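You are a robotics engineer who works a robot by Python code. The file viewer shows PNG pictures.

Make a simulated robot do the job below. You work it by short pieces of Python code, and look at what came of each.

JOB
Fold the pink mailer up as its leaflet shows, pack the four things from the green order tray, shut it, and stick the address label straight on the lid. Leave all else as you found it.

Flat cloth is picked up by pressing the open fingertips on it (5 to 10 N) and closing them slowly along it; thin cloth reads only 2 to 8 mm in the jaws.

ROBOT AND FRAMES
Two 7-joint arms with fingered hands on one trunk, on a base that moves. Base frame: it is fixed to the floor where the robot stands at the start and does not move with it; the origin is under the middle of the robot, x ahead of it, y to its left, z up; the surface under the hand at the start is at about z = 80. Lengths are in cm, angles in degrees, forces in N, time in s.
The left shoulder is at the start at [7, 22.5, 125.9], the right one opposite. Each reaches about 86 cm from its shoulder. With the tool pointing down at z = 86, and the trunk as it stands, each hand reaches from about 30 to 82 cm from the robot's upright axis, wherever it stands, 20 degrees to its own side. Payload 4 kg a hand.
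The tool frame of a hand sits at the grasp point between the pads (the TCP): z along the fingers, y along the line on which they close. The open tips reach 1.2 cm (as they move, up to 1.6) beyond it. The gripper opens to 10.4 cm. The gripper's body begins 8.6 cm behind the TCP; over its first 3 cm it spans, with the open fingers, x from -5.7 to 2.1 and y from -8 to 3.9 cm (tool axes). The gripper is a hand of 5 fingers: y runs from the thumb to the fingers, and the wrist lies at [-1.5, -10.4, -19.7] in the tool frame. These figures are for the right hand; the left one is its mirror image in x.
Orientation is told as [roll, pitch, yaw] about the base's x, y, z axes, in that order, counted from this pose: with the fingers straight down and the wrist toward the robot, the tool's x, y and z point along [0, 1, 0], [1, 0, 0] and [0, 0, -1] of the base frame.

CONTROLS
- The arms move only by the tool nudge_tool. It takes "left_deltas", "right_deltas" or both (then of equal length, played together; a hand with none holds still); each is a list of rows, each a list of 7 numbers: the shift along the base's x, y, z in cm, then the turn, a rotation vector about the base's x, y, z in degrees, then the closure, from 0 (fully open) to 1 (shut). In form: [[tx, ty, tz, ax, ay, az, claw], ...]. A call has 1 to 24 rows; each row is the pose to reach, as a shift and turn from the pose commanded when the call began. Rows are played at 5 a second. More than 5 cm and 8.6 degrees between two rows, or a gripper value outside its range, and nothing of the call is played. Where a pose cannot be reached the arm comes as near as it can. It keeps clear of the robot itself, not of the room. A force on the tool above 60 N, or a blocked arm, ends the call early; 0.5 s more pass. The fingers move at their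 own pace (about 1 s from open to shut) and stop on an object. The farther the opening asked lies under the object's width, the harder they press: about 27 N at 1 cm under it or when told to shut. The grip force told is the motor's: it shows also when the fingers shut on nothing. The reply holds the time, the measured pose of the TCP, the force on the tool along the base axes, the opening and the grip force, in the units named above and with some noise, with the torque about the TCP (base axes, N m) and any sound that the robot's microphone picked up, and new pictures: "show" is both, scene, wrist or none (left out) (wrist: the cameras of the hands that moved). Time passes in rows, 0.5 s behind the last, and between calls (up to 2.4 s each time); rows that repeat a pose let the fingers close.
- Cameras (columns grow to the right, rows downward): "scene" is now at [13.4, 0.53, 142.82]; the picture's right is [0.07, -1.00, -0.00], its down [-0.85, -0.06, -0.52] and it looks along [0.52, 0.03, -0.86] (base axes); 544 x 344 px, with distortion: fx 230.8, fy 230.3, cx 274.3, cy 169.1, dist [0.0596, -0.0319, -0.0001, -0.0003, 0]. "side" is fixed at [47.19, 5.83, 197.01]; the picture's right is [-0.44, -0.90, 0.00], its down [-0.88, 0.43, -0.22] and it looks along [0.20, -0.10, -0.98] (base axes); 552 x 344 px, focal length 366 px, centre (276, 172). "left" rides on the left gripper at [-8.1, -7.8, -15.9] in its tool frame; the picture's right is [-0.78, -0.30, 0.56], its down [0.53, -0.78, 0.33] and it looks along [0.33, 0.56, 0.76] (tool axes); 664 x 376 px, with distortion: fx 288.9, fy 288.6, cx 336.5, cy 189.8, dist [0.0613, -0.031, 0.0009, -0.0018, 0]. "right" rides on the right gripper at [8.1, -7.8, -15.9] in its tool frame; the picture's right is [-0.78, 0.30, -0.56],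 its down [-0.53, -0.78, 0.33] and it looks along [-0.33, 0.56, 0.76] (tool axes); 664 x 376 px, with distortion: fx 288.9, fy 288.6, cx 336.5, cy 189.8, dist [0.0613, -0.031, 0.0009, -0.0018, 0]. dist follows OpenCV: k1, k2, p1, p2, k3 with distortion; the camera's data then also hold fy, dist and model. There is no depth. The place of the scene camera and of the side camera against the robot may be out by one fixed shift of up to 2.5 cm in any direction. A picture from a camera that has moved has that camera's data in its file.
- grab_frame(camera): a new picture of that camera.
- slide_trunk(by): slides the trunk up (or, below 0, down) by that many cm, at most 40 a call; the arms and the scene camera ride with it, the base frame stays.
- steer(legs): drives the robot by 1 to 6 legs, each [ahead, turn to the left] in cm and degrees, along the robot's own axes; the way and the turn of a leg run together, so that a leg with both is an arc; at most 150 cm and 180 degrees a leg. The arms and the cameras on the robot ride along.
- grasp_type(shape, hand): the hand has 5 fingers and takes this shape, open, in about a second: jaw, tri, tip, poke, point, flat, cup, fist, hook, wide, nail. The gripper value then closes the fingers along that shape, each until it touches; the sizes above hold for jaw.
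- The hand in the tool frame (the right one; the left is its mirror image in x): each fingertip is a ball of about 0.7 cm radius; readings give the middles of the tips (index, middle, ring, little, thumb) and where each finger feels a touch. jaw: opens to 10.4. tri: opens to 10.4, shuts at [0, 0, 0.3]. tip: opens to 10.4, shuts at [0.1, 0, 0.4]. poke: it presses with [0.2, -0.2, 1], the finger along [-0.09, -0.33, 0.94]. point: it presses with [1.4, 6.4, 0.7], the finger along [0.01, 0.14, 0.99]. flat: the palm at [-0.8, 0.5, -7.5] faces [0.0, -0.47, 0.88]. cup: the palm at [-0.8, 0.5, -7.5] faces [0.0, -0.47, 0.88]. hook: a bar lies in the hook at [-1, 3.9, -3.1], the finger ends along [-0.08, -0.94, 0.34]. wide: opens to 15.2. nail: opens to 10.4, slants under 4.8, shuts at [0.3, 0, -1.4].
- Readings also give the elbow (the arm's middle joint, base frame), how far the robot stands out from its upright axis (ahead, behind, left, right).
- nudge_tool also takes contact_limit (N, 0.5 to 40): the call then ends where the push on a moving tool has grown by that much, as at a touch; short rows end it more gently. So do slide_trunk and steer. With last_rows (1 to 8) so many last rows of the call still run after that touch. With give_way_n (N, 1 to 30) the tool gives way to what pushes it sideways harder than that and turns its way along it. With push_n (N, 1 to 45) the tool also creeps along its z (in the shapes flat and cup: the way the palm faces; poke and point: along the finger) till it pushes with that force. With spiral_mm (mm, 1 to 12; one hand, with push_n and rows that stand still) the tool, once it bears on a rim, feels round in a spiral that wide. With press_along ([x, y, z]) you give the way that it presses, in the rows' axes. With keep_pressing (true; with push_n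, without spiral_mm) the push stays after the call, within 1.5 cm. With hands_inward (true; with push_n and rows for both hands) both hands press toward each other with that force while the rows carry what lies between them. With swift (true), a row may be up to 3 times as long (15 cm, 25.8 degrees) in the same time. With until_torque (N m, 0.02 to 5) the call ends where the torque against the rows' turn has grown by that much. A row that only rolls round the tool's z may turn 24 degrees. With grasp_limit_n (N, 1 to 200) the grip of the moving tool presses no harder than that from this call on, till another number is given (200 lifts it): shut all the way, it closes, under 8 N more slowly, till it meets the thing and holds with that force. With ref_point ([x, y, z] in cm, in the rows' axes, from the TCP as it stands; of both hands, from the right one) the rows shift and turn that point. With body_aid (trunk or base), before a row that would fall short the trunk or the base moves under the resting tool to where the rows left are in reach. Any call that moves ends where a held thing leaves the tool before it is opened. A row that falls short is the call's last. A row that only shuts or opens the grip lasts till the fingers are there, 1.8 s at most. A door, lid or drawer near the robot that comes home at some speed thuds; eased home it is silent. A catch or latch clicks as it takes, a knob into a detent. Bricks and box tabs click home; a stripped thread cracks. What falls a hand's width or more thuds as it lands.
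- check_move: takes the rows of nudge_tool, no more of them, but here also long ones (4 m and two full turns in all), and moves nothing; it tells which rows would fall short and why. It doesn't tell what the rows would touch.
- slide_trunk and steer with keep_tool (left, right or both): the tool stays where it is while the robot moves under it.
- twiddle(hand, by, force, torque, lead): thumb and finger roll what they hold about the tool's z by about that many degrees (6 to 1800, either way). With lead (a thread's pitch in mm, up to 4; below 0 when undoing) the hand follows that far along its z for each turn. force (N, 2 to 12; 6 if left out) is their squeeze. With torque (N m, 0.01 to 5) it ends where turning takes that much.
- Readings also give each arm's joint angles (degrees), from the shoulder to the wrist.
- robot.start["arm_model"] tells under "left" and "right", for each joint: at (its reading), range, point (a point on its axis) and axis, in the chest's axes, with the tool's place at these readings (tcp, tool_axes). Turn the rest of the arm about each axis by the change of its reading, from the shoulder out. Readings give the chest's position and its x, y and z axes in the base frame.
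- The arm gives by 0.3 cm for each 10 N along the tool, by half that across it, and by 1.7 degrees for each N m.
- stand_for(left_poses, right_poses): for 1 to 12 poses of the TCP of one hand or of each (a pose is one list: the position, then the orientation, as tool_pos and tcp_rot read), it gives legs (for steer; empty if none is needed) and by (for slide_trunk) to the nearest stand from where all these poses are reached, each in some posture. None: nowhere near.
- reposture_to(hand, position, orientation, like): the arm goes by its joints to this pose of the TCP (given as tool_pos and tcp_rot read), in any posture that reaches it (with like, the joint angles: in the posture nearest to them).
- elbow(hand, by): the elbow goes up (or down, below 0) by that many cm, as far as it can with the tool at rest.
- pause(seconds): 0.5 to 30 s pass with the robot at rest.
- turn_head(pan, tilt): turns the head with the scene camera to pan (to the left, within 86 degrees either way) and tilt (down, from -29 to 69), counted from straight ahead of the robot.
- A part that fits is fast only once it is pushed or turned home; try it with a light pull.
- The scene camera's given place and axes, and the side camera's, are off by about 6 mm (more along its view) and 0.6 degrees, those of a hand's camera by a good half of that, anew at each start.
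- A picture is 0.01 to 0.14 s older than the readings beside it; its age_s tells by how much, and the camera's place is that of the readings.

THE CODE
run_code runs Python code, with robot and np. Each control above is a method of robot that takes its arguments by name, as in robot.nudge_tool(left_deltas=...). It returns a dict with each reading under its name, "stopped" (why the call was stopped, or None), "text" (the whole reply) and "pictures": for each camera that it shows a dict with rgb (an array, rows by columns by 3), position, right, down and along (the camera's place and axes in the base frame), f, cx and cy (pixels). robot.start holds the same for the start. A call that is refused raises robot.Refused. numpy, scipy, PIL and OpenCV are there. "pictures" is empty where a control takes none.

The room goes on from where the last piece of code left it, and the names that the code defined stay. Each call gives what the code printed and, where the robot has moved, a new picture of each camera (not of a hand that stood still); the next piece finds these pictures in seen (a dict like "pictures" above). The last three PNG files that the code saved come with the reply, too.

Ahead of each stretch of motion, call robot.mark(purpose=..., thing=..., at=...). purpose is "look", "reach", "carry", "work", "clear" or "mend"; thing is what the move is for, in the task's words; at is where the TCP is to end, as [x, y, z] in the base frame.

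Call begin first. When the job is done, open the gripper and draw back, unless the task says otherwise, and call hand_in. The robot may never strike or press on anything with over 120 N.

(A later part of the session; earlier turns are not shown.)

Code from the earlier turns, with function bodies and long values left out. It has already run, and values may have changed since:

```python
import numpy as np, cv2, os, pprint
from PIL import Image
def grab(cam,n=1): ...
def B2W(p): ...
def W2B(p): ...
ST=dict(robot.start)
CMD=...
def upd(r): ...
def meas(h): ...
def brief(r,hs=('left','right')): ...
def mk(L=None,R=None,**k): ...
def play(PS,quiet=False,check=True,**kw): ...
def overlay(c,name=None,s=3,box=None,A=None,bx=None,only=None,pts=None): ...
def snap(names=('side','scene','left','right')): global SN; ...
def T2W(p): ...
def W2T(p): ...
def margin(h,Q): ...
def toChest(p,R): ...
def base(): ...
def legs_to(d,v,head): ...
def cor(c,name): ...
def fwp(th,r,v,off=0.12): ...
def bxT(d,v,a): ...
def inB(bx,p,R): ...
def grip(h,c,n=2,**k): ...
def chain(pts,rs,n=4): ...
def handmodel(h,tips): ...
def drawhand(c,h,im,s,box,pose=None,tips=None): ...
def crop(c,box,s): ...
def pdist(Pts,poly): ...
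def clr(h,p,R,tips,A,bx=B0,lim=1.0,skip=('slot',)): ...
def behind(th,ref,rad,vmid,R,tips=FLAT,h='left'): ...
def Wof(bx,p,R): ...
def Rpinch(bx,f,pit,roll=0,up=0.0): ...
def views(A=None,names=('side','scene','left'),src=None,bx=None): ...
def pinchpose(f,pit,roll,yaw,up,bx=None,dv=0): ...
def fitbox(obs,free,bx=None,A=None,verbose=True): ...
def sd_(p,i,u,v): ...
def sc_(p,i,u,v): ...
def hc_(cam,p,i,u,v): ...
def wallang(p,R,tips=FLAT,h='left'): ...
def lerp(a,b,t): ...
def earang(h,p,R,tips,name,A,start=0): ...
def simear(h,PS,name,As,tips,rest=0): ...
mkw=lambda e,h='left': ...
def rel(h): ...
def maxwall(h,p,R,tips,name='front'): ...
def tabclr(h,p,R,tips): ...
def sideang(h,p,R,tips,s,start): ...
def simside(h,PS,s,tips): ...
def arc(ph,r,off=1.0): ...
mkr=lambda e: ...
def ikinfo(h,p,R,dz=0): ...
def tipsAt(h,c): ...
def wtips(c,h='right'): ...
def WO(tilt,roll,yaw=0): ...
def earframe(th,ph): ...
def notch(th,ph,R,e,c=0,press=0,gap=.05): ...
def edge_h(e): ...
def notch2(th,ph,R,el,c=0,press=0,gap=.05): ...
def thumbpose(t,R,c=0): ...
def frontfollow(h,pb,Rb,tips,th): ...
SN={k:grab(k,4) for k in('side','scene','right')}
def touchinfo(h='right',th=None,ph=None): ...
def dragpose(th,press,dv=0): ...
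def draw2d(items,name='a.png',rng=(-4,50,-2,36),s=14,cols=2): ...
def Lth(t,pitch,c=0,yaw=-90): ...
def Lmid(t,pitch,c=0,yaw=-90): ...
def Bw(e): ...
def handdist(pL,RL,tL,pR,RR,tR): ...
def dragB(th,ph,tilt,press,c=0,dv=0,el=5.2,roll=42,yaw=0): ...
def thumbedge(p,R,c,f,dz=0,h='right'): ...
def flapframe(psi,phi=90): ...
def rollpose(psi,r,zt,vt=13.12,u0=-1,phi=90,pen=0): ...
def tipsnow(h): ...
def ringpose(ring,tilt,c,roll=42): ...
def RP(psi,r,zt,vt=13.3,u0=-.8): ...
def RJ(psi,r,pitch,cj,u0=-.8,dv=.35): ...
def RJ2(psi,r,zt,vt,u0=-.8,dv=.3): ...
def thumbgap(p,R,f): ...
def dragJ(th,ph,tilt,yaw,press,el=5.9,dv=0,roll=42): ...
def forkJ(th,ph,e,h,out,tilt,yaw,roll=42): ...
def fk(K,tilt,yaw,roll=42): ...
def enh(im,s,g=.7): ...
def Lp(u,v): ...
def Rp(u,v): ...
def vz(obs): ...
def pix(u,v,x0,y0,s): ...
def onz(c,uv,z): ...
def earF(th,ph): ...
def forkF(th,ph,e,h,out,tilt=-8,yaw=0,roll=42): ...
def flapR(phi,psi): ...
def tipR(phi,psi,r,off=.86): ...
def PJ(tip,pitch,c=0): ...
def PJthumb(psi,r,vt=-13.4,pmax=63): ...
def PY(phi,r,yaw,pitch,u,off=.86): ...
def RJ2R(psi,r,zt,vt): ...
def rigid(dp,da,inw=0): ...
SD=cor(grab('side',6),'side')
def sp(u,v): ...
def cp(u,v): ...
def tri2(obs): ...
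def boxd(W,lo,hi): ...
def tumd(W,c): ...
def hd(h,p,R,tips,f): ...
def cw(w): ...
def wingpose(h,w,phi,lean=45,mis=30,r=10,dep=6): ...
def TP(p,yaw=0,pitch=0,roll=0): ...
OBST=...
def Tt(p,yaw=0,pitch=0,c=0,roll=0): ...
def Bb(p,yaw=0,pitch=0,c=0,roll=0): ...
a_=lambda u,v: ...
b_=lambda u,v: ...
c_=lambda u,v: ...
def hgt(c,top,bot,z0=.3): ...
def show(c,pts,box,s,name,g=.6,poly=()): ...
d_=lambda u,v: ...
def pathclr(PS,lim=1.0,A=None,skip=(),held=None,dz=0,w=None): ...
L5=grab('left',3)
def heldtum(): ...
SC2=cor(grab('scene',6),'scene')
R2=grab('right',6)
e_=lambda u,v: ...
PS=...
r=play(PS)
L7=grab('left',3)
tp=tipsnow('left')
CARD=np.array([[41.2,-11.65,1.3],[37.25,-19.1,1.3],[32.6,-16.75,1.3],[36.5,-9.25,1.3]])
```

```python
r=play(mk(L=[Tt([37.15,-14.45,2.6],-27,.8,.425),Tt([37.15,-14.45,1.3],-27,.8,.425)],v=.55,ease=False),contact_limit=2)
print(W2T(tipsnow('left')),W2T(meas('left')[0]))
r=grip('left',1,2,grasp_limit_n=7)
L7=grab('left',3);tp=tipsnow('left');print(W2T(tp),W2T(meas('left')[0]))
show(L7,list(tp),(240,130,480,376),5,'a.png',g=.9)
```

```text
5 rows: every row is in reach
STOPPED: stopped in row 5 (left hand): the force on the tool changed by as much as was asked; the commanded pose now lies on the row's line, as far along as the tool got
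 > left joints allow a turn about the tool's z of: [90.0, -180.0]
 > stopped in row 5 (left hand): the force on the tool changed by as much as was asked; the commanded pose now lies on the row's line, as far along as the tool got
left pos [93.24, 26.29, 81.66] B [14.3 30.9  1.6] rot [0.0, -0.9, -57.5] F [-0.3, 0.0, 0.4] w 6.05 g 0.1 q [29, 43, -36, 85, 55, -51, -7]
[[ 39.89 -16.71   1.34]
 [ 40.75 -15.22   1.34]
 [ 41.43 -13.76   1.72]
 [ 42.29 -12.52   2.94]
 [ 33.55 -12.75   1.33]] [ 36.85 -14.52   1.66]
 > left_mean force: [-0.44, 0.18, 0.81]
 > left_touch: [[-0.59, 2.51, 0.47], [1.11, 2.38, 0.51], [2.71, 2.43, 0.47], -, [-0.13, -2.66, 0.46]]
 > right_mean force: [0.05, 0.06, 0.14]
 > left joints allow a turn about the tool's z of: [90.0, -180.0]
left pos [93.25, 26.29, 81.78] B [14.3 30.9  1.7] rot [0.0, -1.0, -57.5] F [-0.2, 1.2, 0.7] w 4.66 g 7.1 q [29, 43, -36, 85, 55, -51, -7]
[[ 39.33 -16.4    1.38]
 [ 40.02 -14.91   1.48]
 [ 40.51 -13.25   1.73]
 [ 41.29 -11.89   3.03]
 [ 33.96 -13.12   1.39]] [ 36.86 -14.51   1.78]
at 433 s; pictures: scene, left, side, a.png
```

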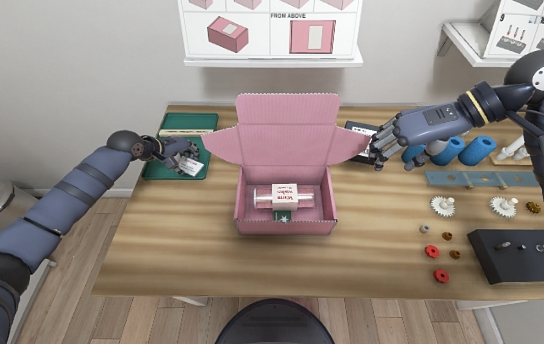

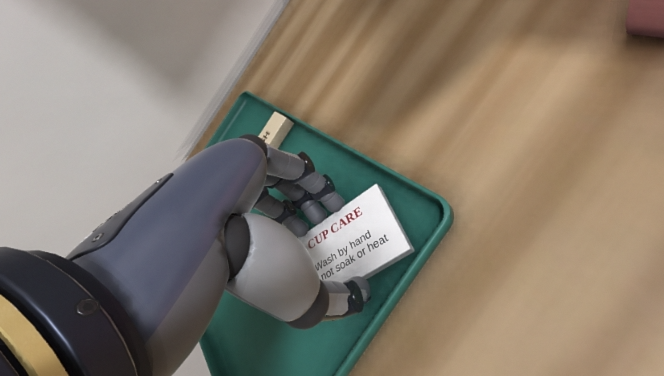

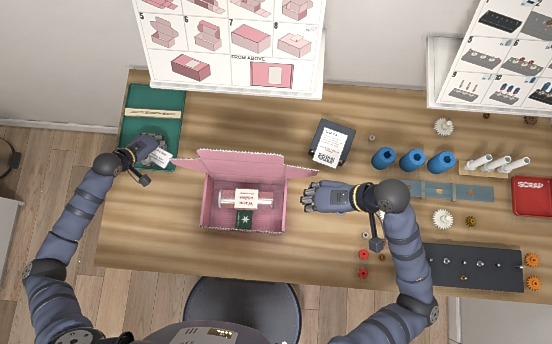

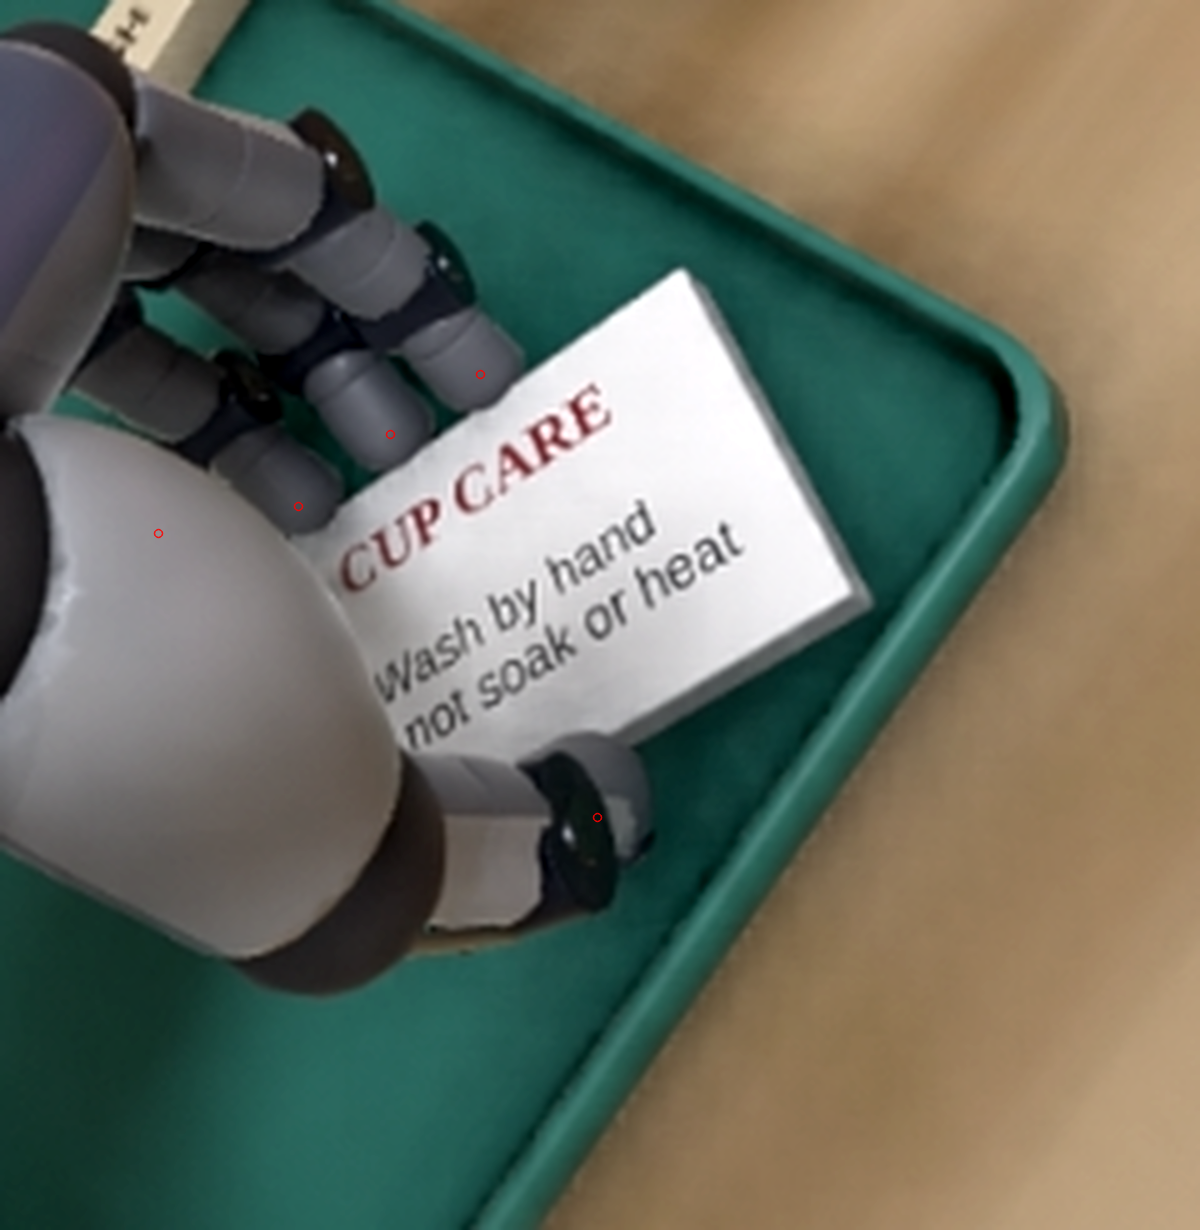

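```python
robot.mark(purpose='carry',thing='cup care card',at=B2W([1.4,0,7.3]).round(1).tolist())
r=play(mk(L=[Tt([36.9,-14.5,2.6],-27,1,1),Tt([36.2,-14.4,4.6],-27,1,1)],v=1.0,ease=False))
L7=grab('left',3);tp=tipsnow('left')
show(L7,list(tp),(240,130,480,376),5,'a.png',g=.9)
```

```text
4 rows: every row is in reach
 > left_touch: [[-1.07, 2.7, 1.25], [1.0, 2.64, 1.25], -, -, [-0.01, -2.43, 0.38]]
 > left joints allow a turn about the tool's z of: [110.0, -200.0]
left pos [93.01, 26.59, 84.46] B [13.9 31.   4.4] rot [0.0, -0.9, -57.5] F [0.7, 0.6, 0.2] w 4.16 g 7.3 q [29, 46, -35, 90, 55, -55, -5]
at 434 s; pictures: scene, left, side, a.png
```

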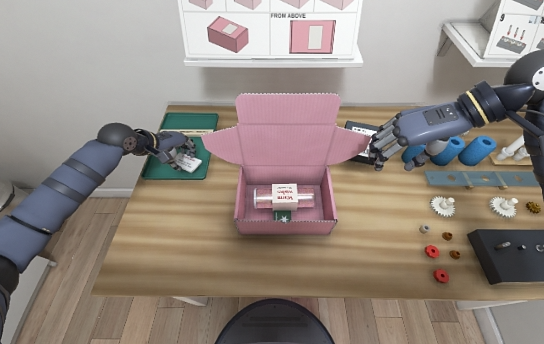

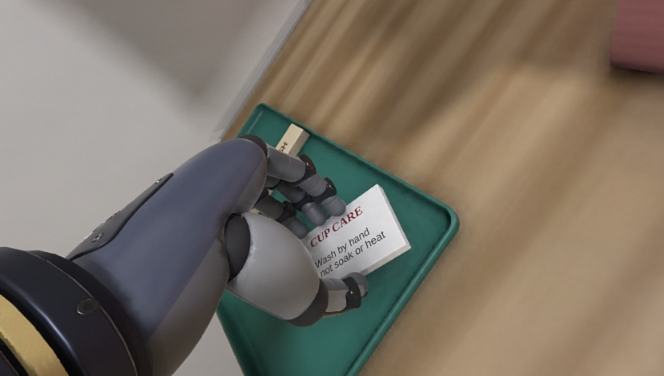

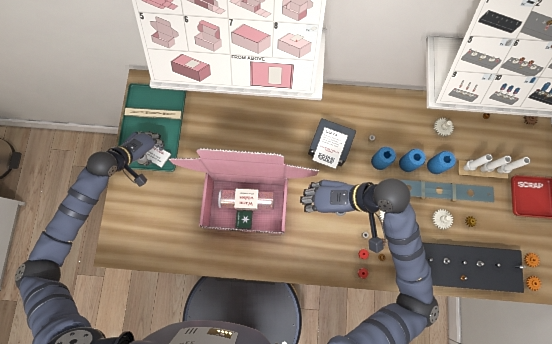

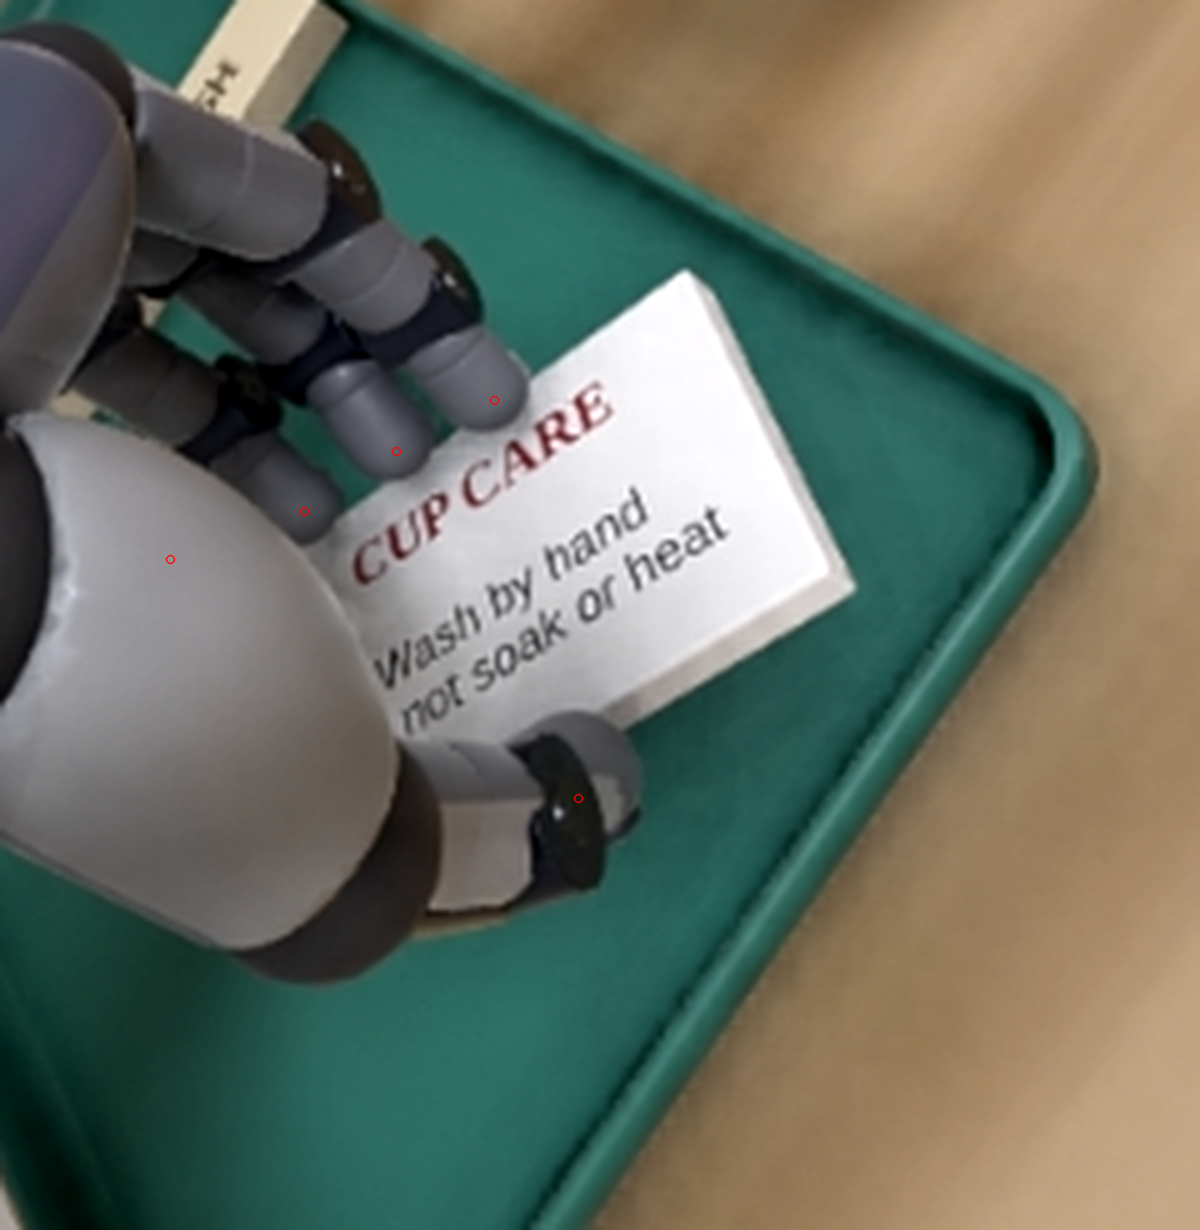

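```python
L8=grab('left',3);r=robot.grab_frame(camera='left')
print(r['text'][:1500])
print(ST['left_fingertips'])
d=np.abs(L8['rgb'].astype(float)-L7['rgb'].astype(float)).mean(2)
Image.fromarray(np.clip(cv2.resize(d[130:376,240:480],None,fx=4,fy=4)*6,0,255).astype(np.uint8)).save('a.png')
R3=grab('right',6);Image.fromarray(enh(R3['rgb'][70:140,345:415],16,.8)).save('b.png')
```

```text
taken
[[-0.64, 2.63, 0.5], [1.14, 2.8, 0.45], [2.71, 2.54, 0.05], [4.29, 2.31, -1.21], [0.0, -3.0, 0.21]]
at 434 s; pictures: a.png, b.png
```

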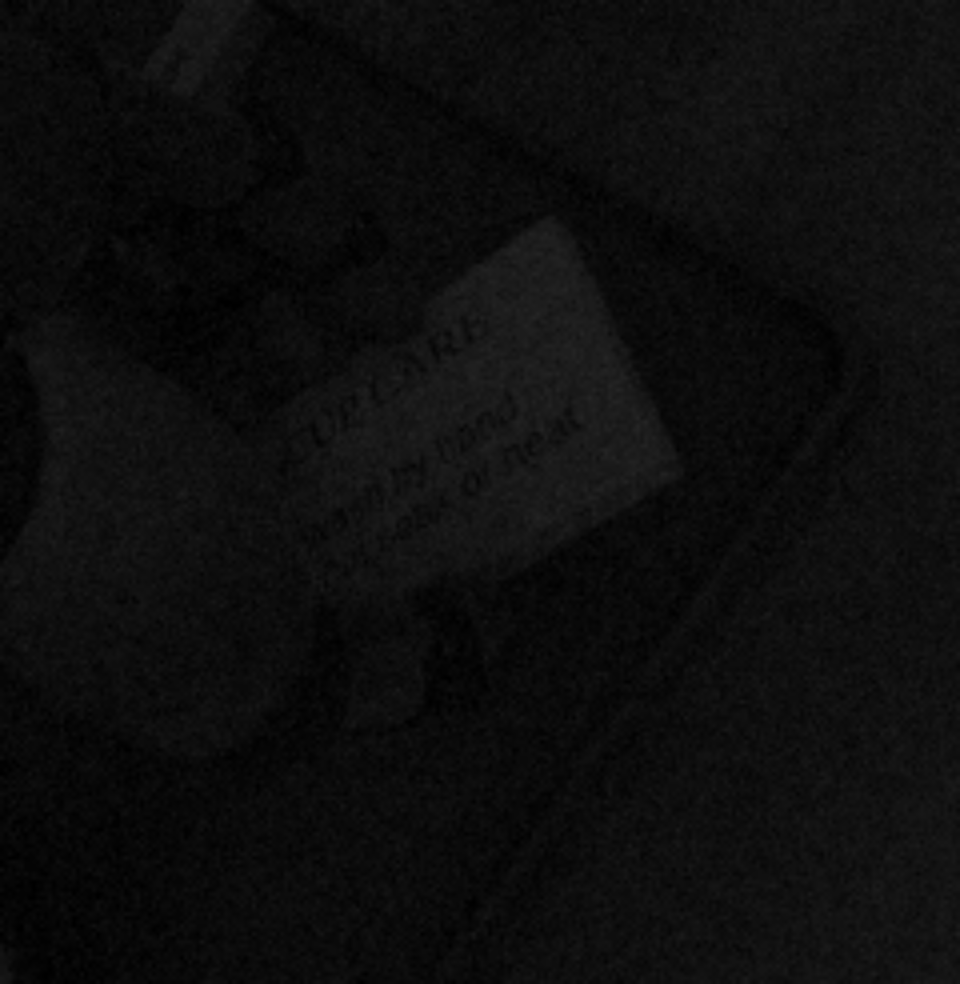

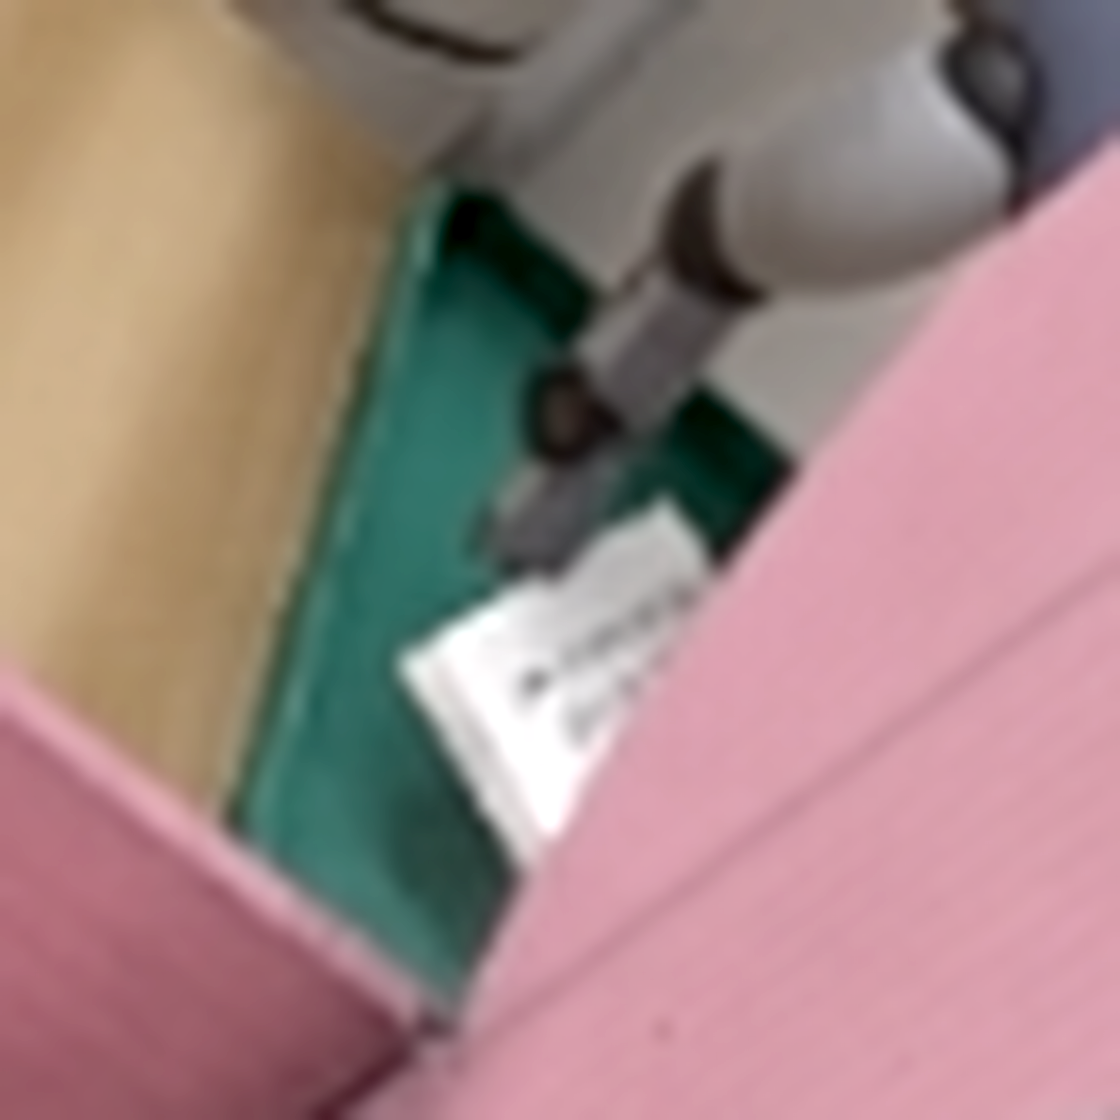

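```python
r=upd(robot.pause(seconds=2));brief(r,['left']);print(ST['left_fingertips'])
L9=grab('left',3)
d=np.abs(L9['rgb'].astype(float)-L8['rgb'].astype(float)).mean(2)
Image.fromarray(np.clip(cv2.resize(d[130:376,240:480],None,fx=4,fy=4)*6,0,255).astype(np.uint8)).save('a.png')
Image.fromarray(enh(L9['rgb'][170:250,280:380],12,.8)).save('b.png')
```

```text
> left_mean force: [0.09, -0.05, -0.22]
 > left_touch: [[-0.99, 2.65, 1.2], [1.06, 2.63, 1.15], -, -, [-0.05, -2.43, 0.42]]
 > right_mean force: [0.19, 0.04, 0.17]
left pos [93.03, 26.59, 84.44] B [14.  31.   4.3] rot [0.0, -0.9, -57.5] F [-0.2, -0.3, -0.5] w 4.16 g 6.7 q [30, 46, -35, 90, 56, -55, -5]
[[-0.64, 2.63, 0.5], [1.14, 2.8, 0.45], [2.71, 2.54, 0.05], [4.29, 2.31, -1.21], [0.0, -3.0, 0.21]]
at 436 s; pictures: scene, side, a.png, b.png
```

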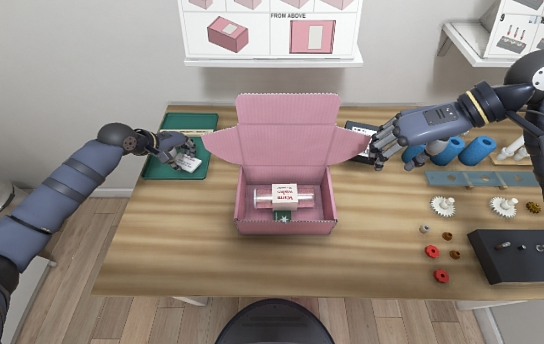

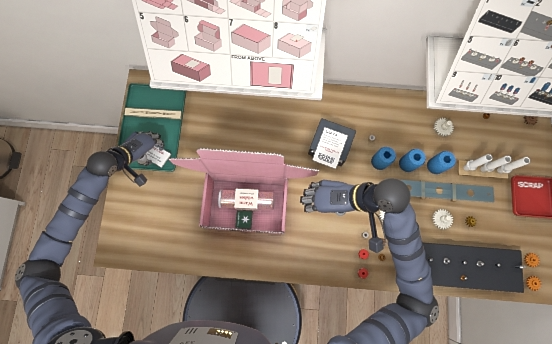

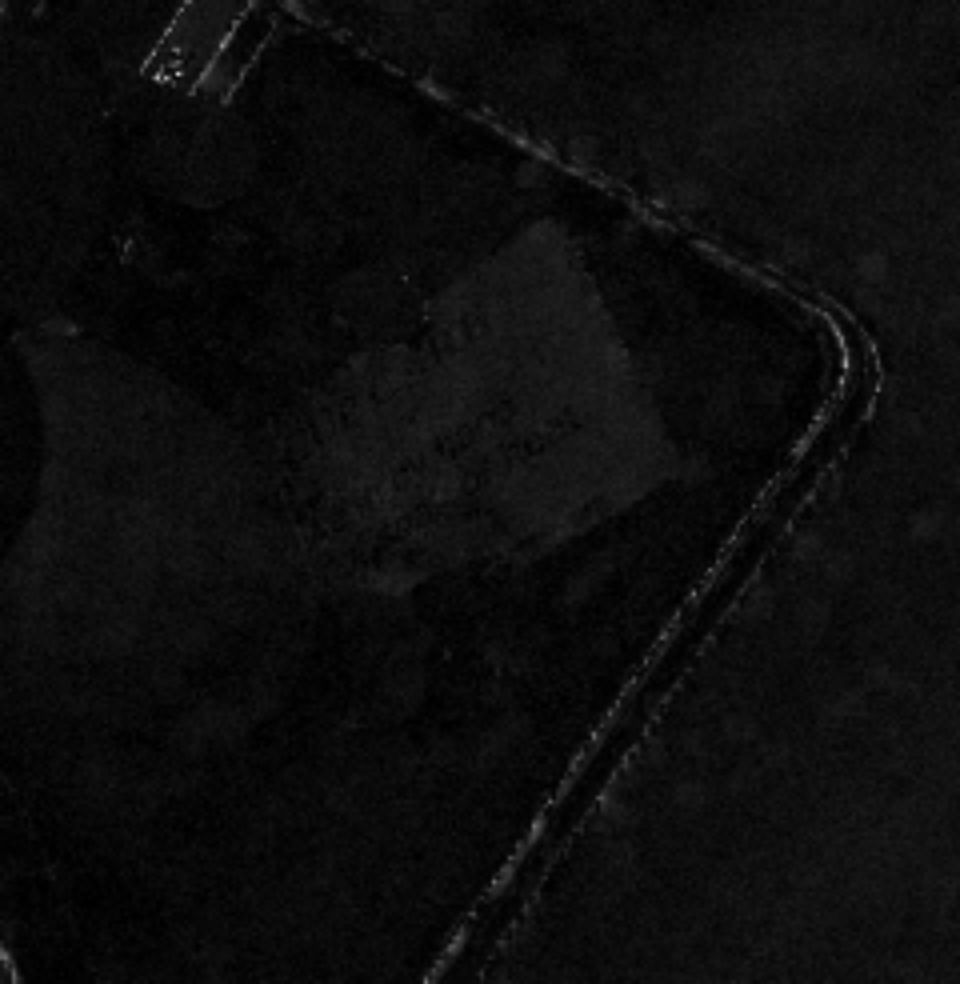

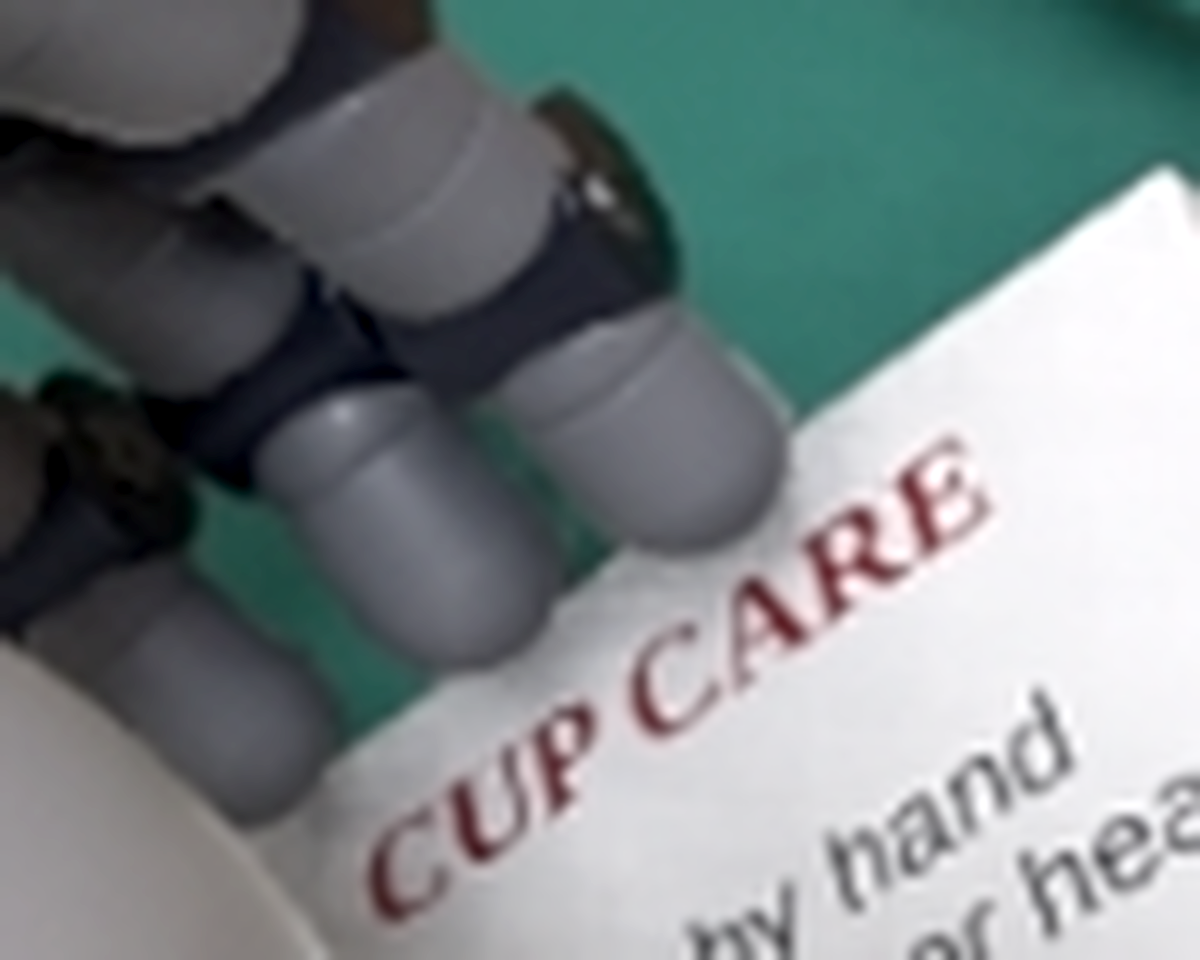

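```python
HC=np.array([[x,y,1.2+.17*y,.45] for x in(-3.6,0,4.2) for y in(-2.1,2.3)])
PS=mk(L=[Tt([31.5,-14.3,6],-26,2,1),Tt([24,-18,9.5],-20,3,1),Bb([-0.3,19,13.2],-14,4,1),Bb([-0.2,11,14],-8,6,1),Bb([0.6,2.5,13],-2,9,1),Bb([1.3,-0.1,10.6],0,10,1),Bb([1.45,-0.2,8.7],0,10,1)],v=2.6,wv=5)
pathclr(PS,1.6,held=HC,w=4.3)
r=play(PS)
snap();views(names=('left','right'))
```

```text
left 19 {'tL': (1.6, 'held', 10), 'iL': (1.6, 'held', 10), 'lid': (1.2, 'middle', 18), 'tumB': (1.1, 'held', 18)}
19 rows: every row is in reach
 > left_touch: [[-1.02, 2.71, 1.22], [0.92, 2.61, 1.17], -, -, [0.01, -2.42, 0.41]]
 > left joints allow a turn about the tool's z of: [260.0, -30.0]
left pos [66.62, 6.08, 88.72] B [ 1.7 -0.1  8.6] rot [-0.1, -10.0, -30.9] F [0.4, -0.2, 0.3] w 4.05 g 7.0 q [24, 8, -60, 113, -16, -94, 57]
at 440 s; pictures: scene, left, side, a.png, b.png
```

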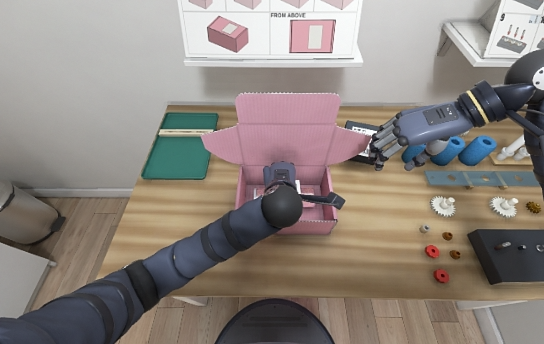

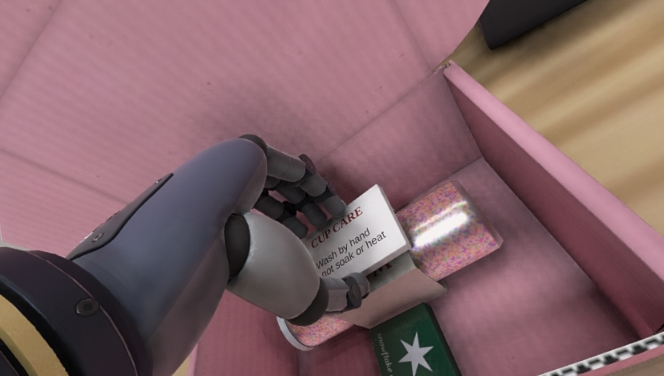

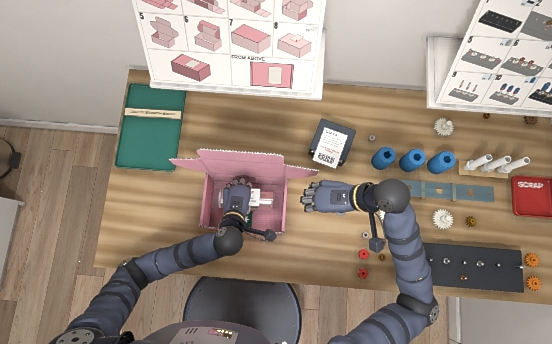

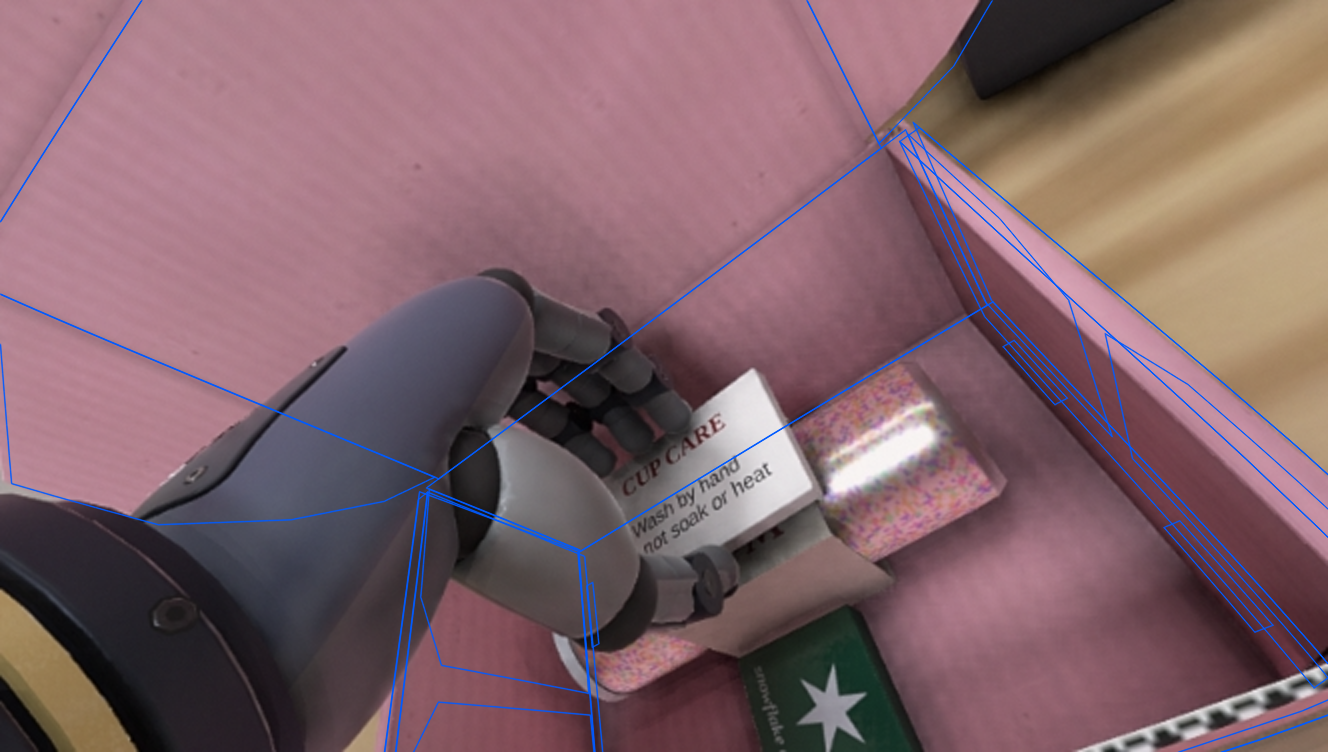

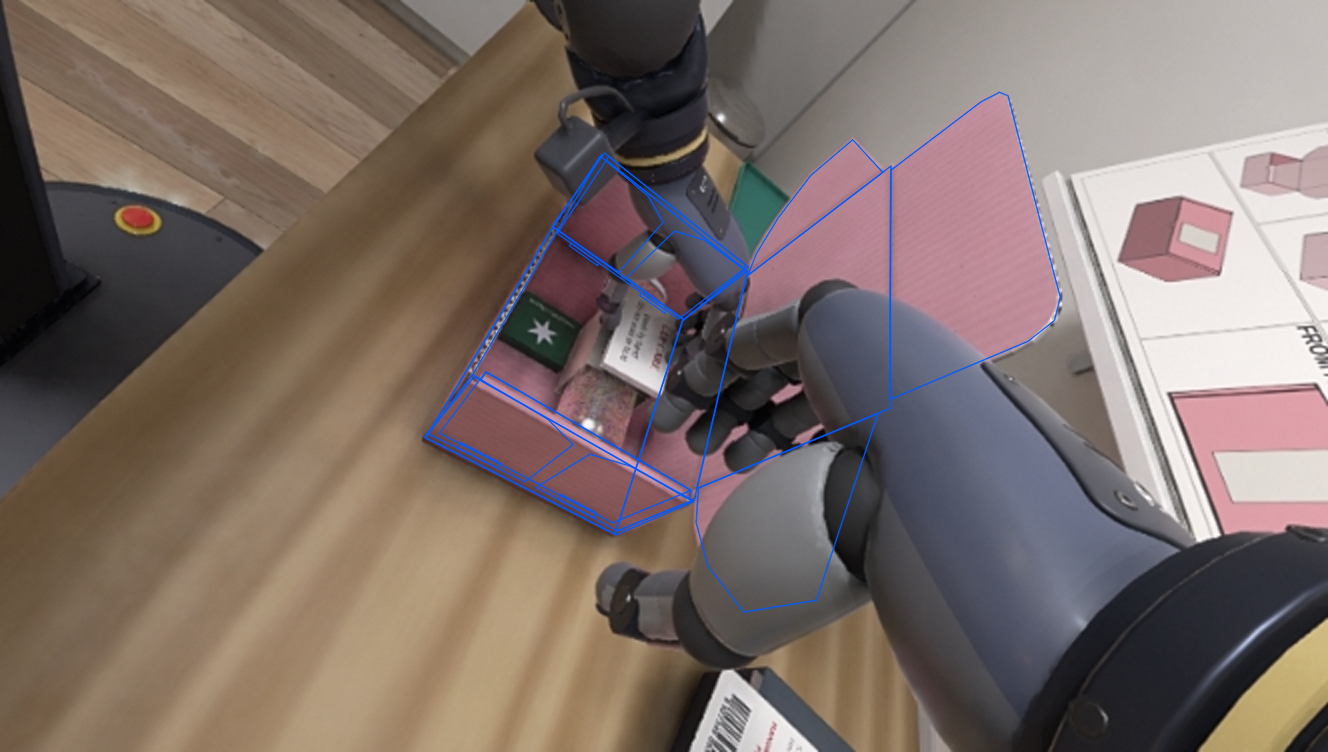

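```python
r=play(mk(L=[Bb([1.35,-0.2,7.5],0,10,1)],v=.6,ease=False),contact_limit=2)
print(W2B(meas('left')[0]))
robot.mark(purpose='clear',thing='cup care card',at=np.round(CMD['left'][0],1).tolist())
r=grip('left',.45,1,grasp_limit_n=200)
PS=mk(L=[Bb([1.1,-0.2,10.8],0,10,.45),Bb([0.2,4,13.5],-2,7,.45),Bb([-0.3,14,13.8],-6,4,.5),Tt([23,-18.5,12.5],-6,2,.55),Tt([32,-12.5,9.5],-3,1,.6),Tt([44,-11,6.5],0,1,.6),Tt([51.5,-11,3.9],0,1,.6)],v=3.9)
pathclr(PS,1.3)
robot.mark(purpose='reach',thing='box of steel straws',at=T2W([51.4,-11,1.7]).round(1).tolist())
r=play(PS)
snap();L7=grab('left',3);tp=tipsnow('left');print(W2T(tp),W2T(meas('left')[0]))
LONG=np.array([[52.65,-1.4,1.8],[52.65,-20.05,1.8],[50.3,-20.05,1.8],[50.3,-1.4,1.8]])
show(L7,list(tp)+[t-[0,0,W2T(t)[2]-1.8] for t in tp],(200,110,500,376),4,'a.png',g=.9,poly=[T2W(LONG)]);overlay(SN['right'],'b.png',s=2)
```

```text
3 rows: every row is in reach
STOPPED: stopped in row 3 (left hand): the force on the tool changed by as much as was asked; the commanded pose now lies on the row's line, as far along as the tool got
 > left_touch: [[-0.88, 2.89, 1.32], [0.71, 2.01, 1.08], -, -, [0.15, -2.24, 0.46]]
 > left joints allow a turn about the tool's z of: [260.0, -30.0]
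 > stopped in row 3 (left hand): the force on the tool changed by as much as was asked; the commanded pose now lies on the row's line, as far along as the tool got
left pos [66.39, 6.15, 87.76] B [ 1.5 -0.2  7.7] rot [-0.1, -10.0, -30.9] F [0.0, 0.4, 1.4] w 3.39 g 7.1 q [24, 9, -61, 112, -16, -93, 59]
[ 1.5  -0.17  7.66]
 > left_mean force: [-0.06, 0.02, 0.27]
 > right_mean force: [-0.02, -0.21, -0.13]
 > left joints allow a turn about the tool's z of: [260.0, -30.0]
left pos [66.4, 6.14, 87.75] B [ 1.5 -0.2  7.7] rot [-0.1, -10.0, -30.9] F [0.3, -0.4, 1.0] w 5.74 g 0.0 q [24, 9, -61, 112, -16, -93, 59]
left 18 {'lid': (1.2, 'middle', 0), 'long': (1.3, 'thumb', 17)}
18 rows: every row is in reach
 > left joints allow a turn about the tool's z of: [30.0, -60.0]
left pos [107.78, 21.7, 83.25] B [29.1 34.3  3.2] rot [0.3, -0.9, -30.4] F [0.2, 0.2, 0.3] w 4.17 g 0.0 q [50, 22, -31, 46, 33, -51, 6]
[[ 54.51 -11.72   2.91]
 [ 54.51  -9.99   2.95]
 [ 54.64  -8.39   3.33]
 [ 54.72  -6.82   4.52]
 [ 48.82 -11.06   2.91]] [ 51.71 -11.11   3.25]
at 447 s; pictures: scene, left, side, a.png, b.png
```

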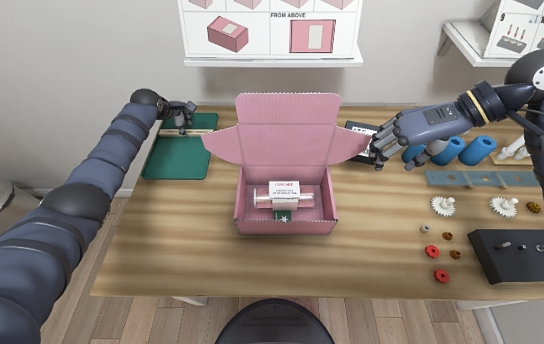

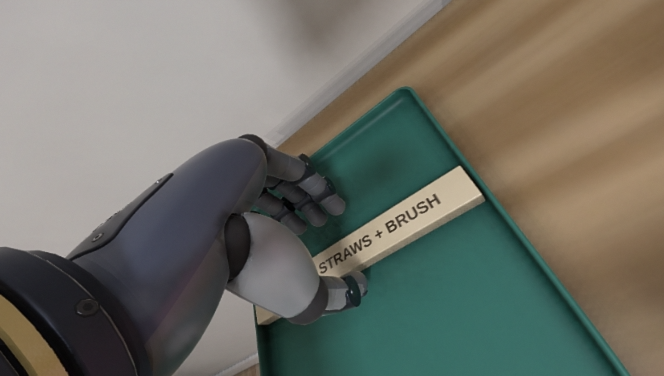

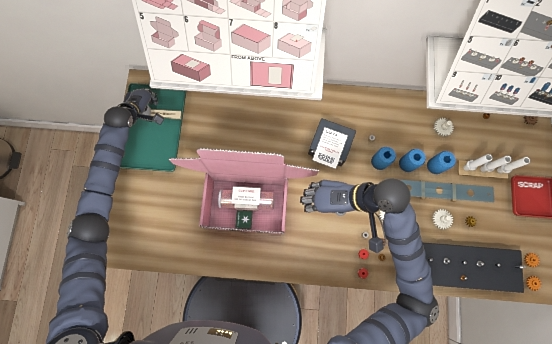

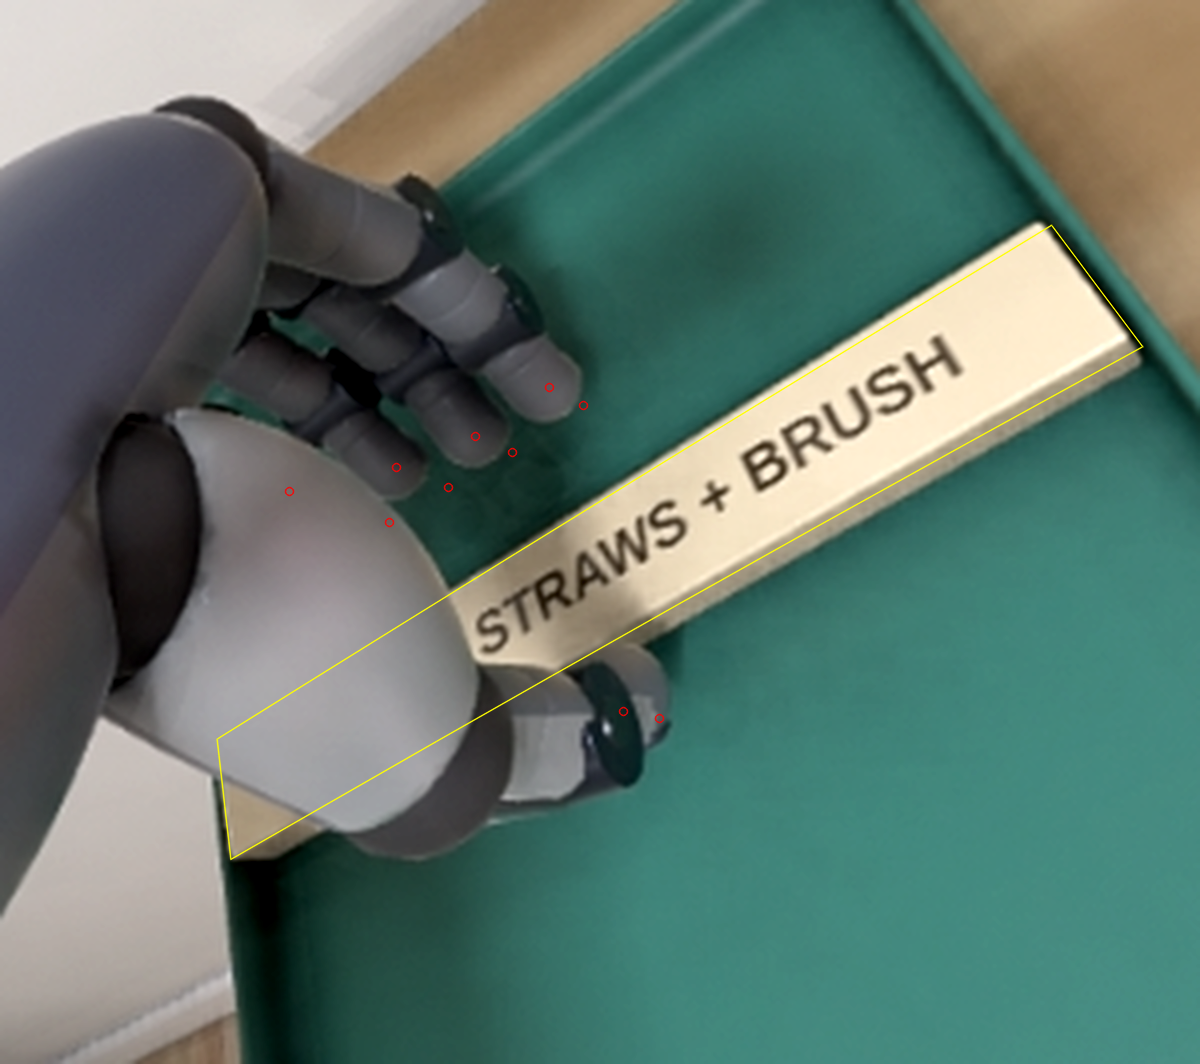

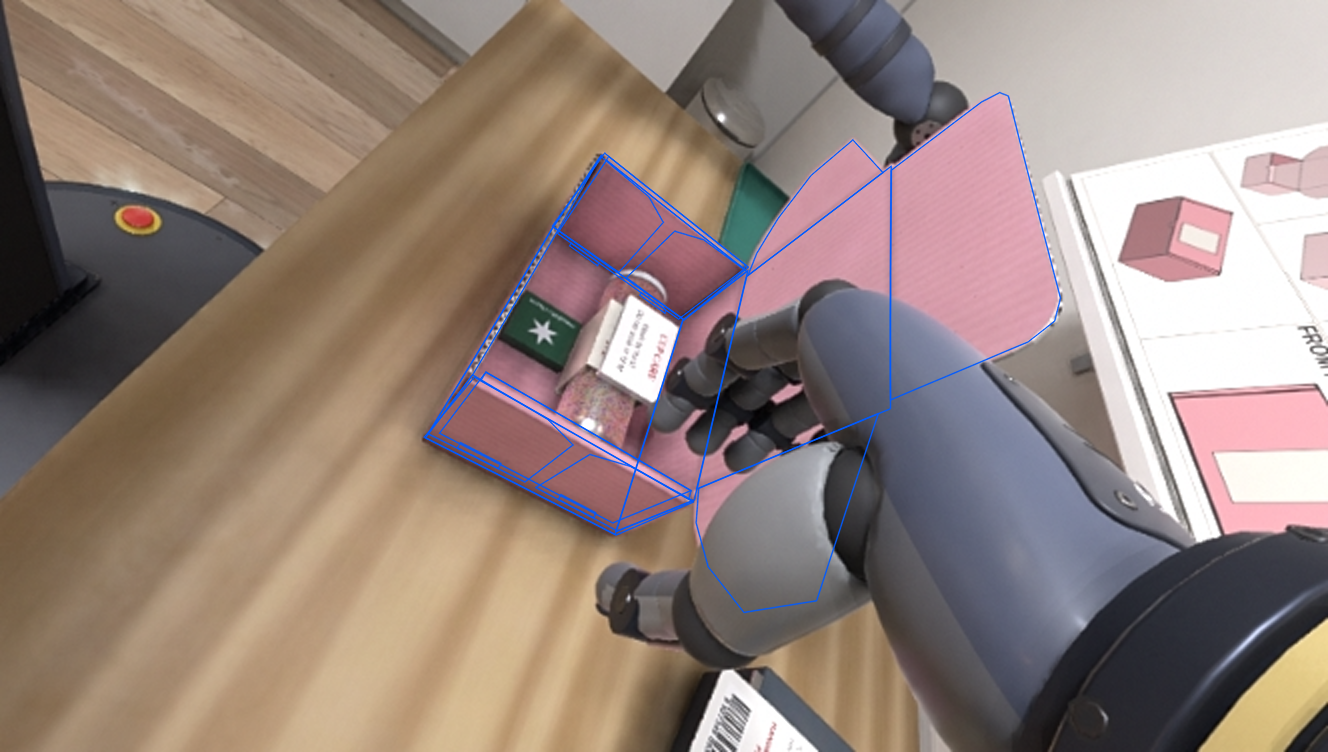

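```python
r=play(mk(L=[Tt([51.4,-11,2.6],0,1,.6),Tt([51.4,-11,1.5],0,1,.6)],v=.55,ease=False),contact_limit=2)
print(W2T(tipsnow('left')),W2T(meas('left')[0]))
r=grip('left',1,2,grasp_limit_n=9)
print(W2T(tipsnow('left')),W2T(meas('left')[0]))
L7=grab('left',3);tp=tipsnow('left')
show(L7,list(tp),(200,110,500,376),4,'a.png',g=.9,poly=[T2W(LONG)])
```

```text
5 rows: every row is in reach
STOPPED: stopped in row 5 (left hand): the force on the tool changed by as much as was asked; the commanded pose now lies on the row's line, as far along as the tool got
 > left_touch: [-, -, -, -, [-0.4, -3.29, 1.16]]
 > left joints allow a turn about the tool's z of: [30.0, -60.0]
 > stopped in row 5 (left hand): the force on the tool changed by as much as was asked; the commanded pose now lies on the row's line, as far along as the tool got
left pos [107.69, 21.84, 81.8] B [29.  34.4  1.7] rot [0.5, -1.1, -30.4] F [0.4, -0.2, 1.1] w 4.21 g 0.1 q [49, 22, -31, 44, 33, -48, 5]
[[ 54.36 -11.65   1.47]
 [ 54.36  -9.92   1.51]
 [ 54.49  -8.32   1.9 ]
 [ 54.57  -6.75   3.1 ]
 [ 48.67 -10.99   1.45]] [ 51.57 -11.04   1.8 ]
 > left_mean force: [-0.33, 0.06, 0.71]
 > left_touch: [[-0.65, 1.09, 0.43], [1.12, 1.02, 0.21], [2.69, 0.9, 0.15], -, [-0.06, -1.32, 0.38]]
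 > right_mean force: [-0.02, -0.02, -0.04]
 > left joints allow a turn about the tool's z of: [30.0, -60.0]
left pos [107.69, 21.86, 81.8] B [29.  34.4  1.7] rot [0.6, -1.2, -30.5] F [-0.2, -0.4, 0.4] w 1.94 g 9.1 q [49, 22, -31, 44, 33, -48, 5]
[[ 53.16 -11.63   1.5 ]
 [ 53.23  -9.95   1.52]
 [ 52.99  -8.17   1.88]
 [ 52.85  -6.74   3.03]
 [ 49.65 -11.08   1.44]] [ 51.56 -11.02   1.8 ]
at 451 s; pictures: scene, left, side, a.png
```

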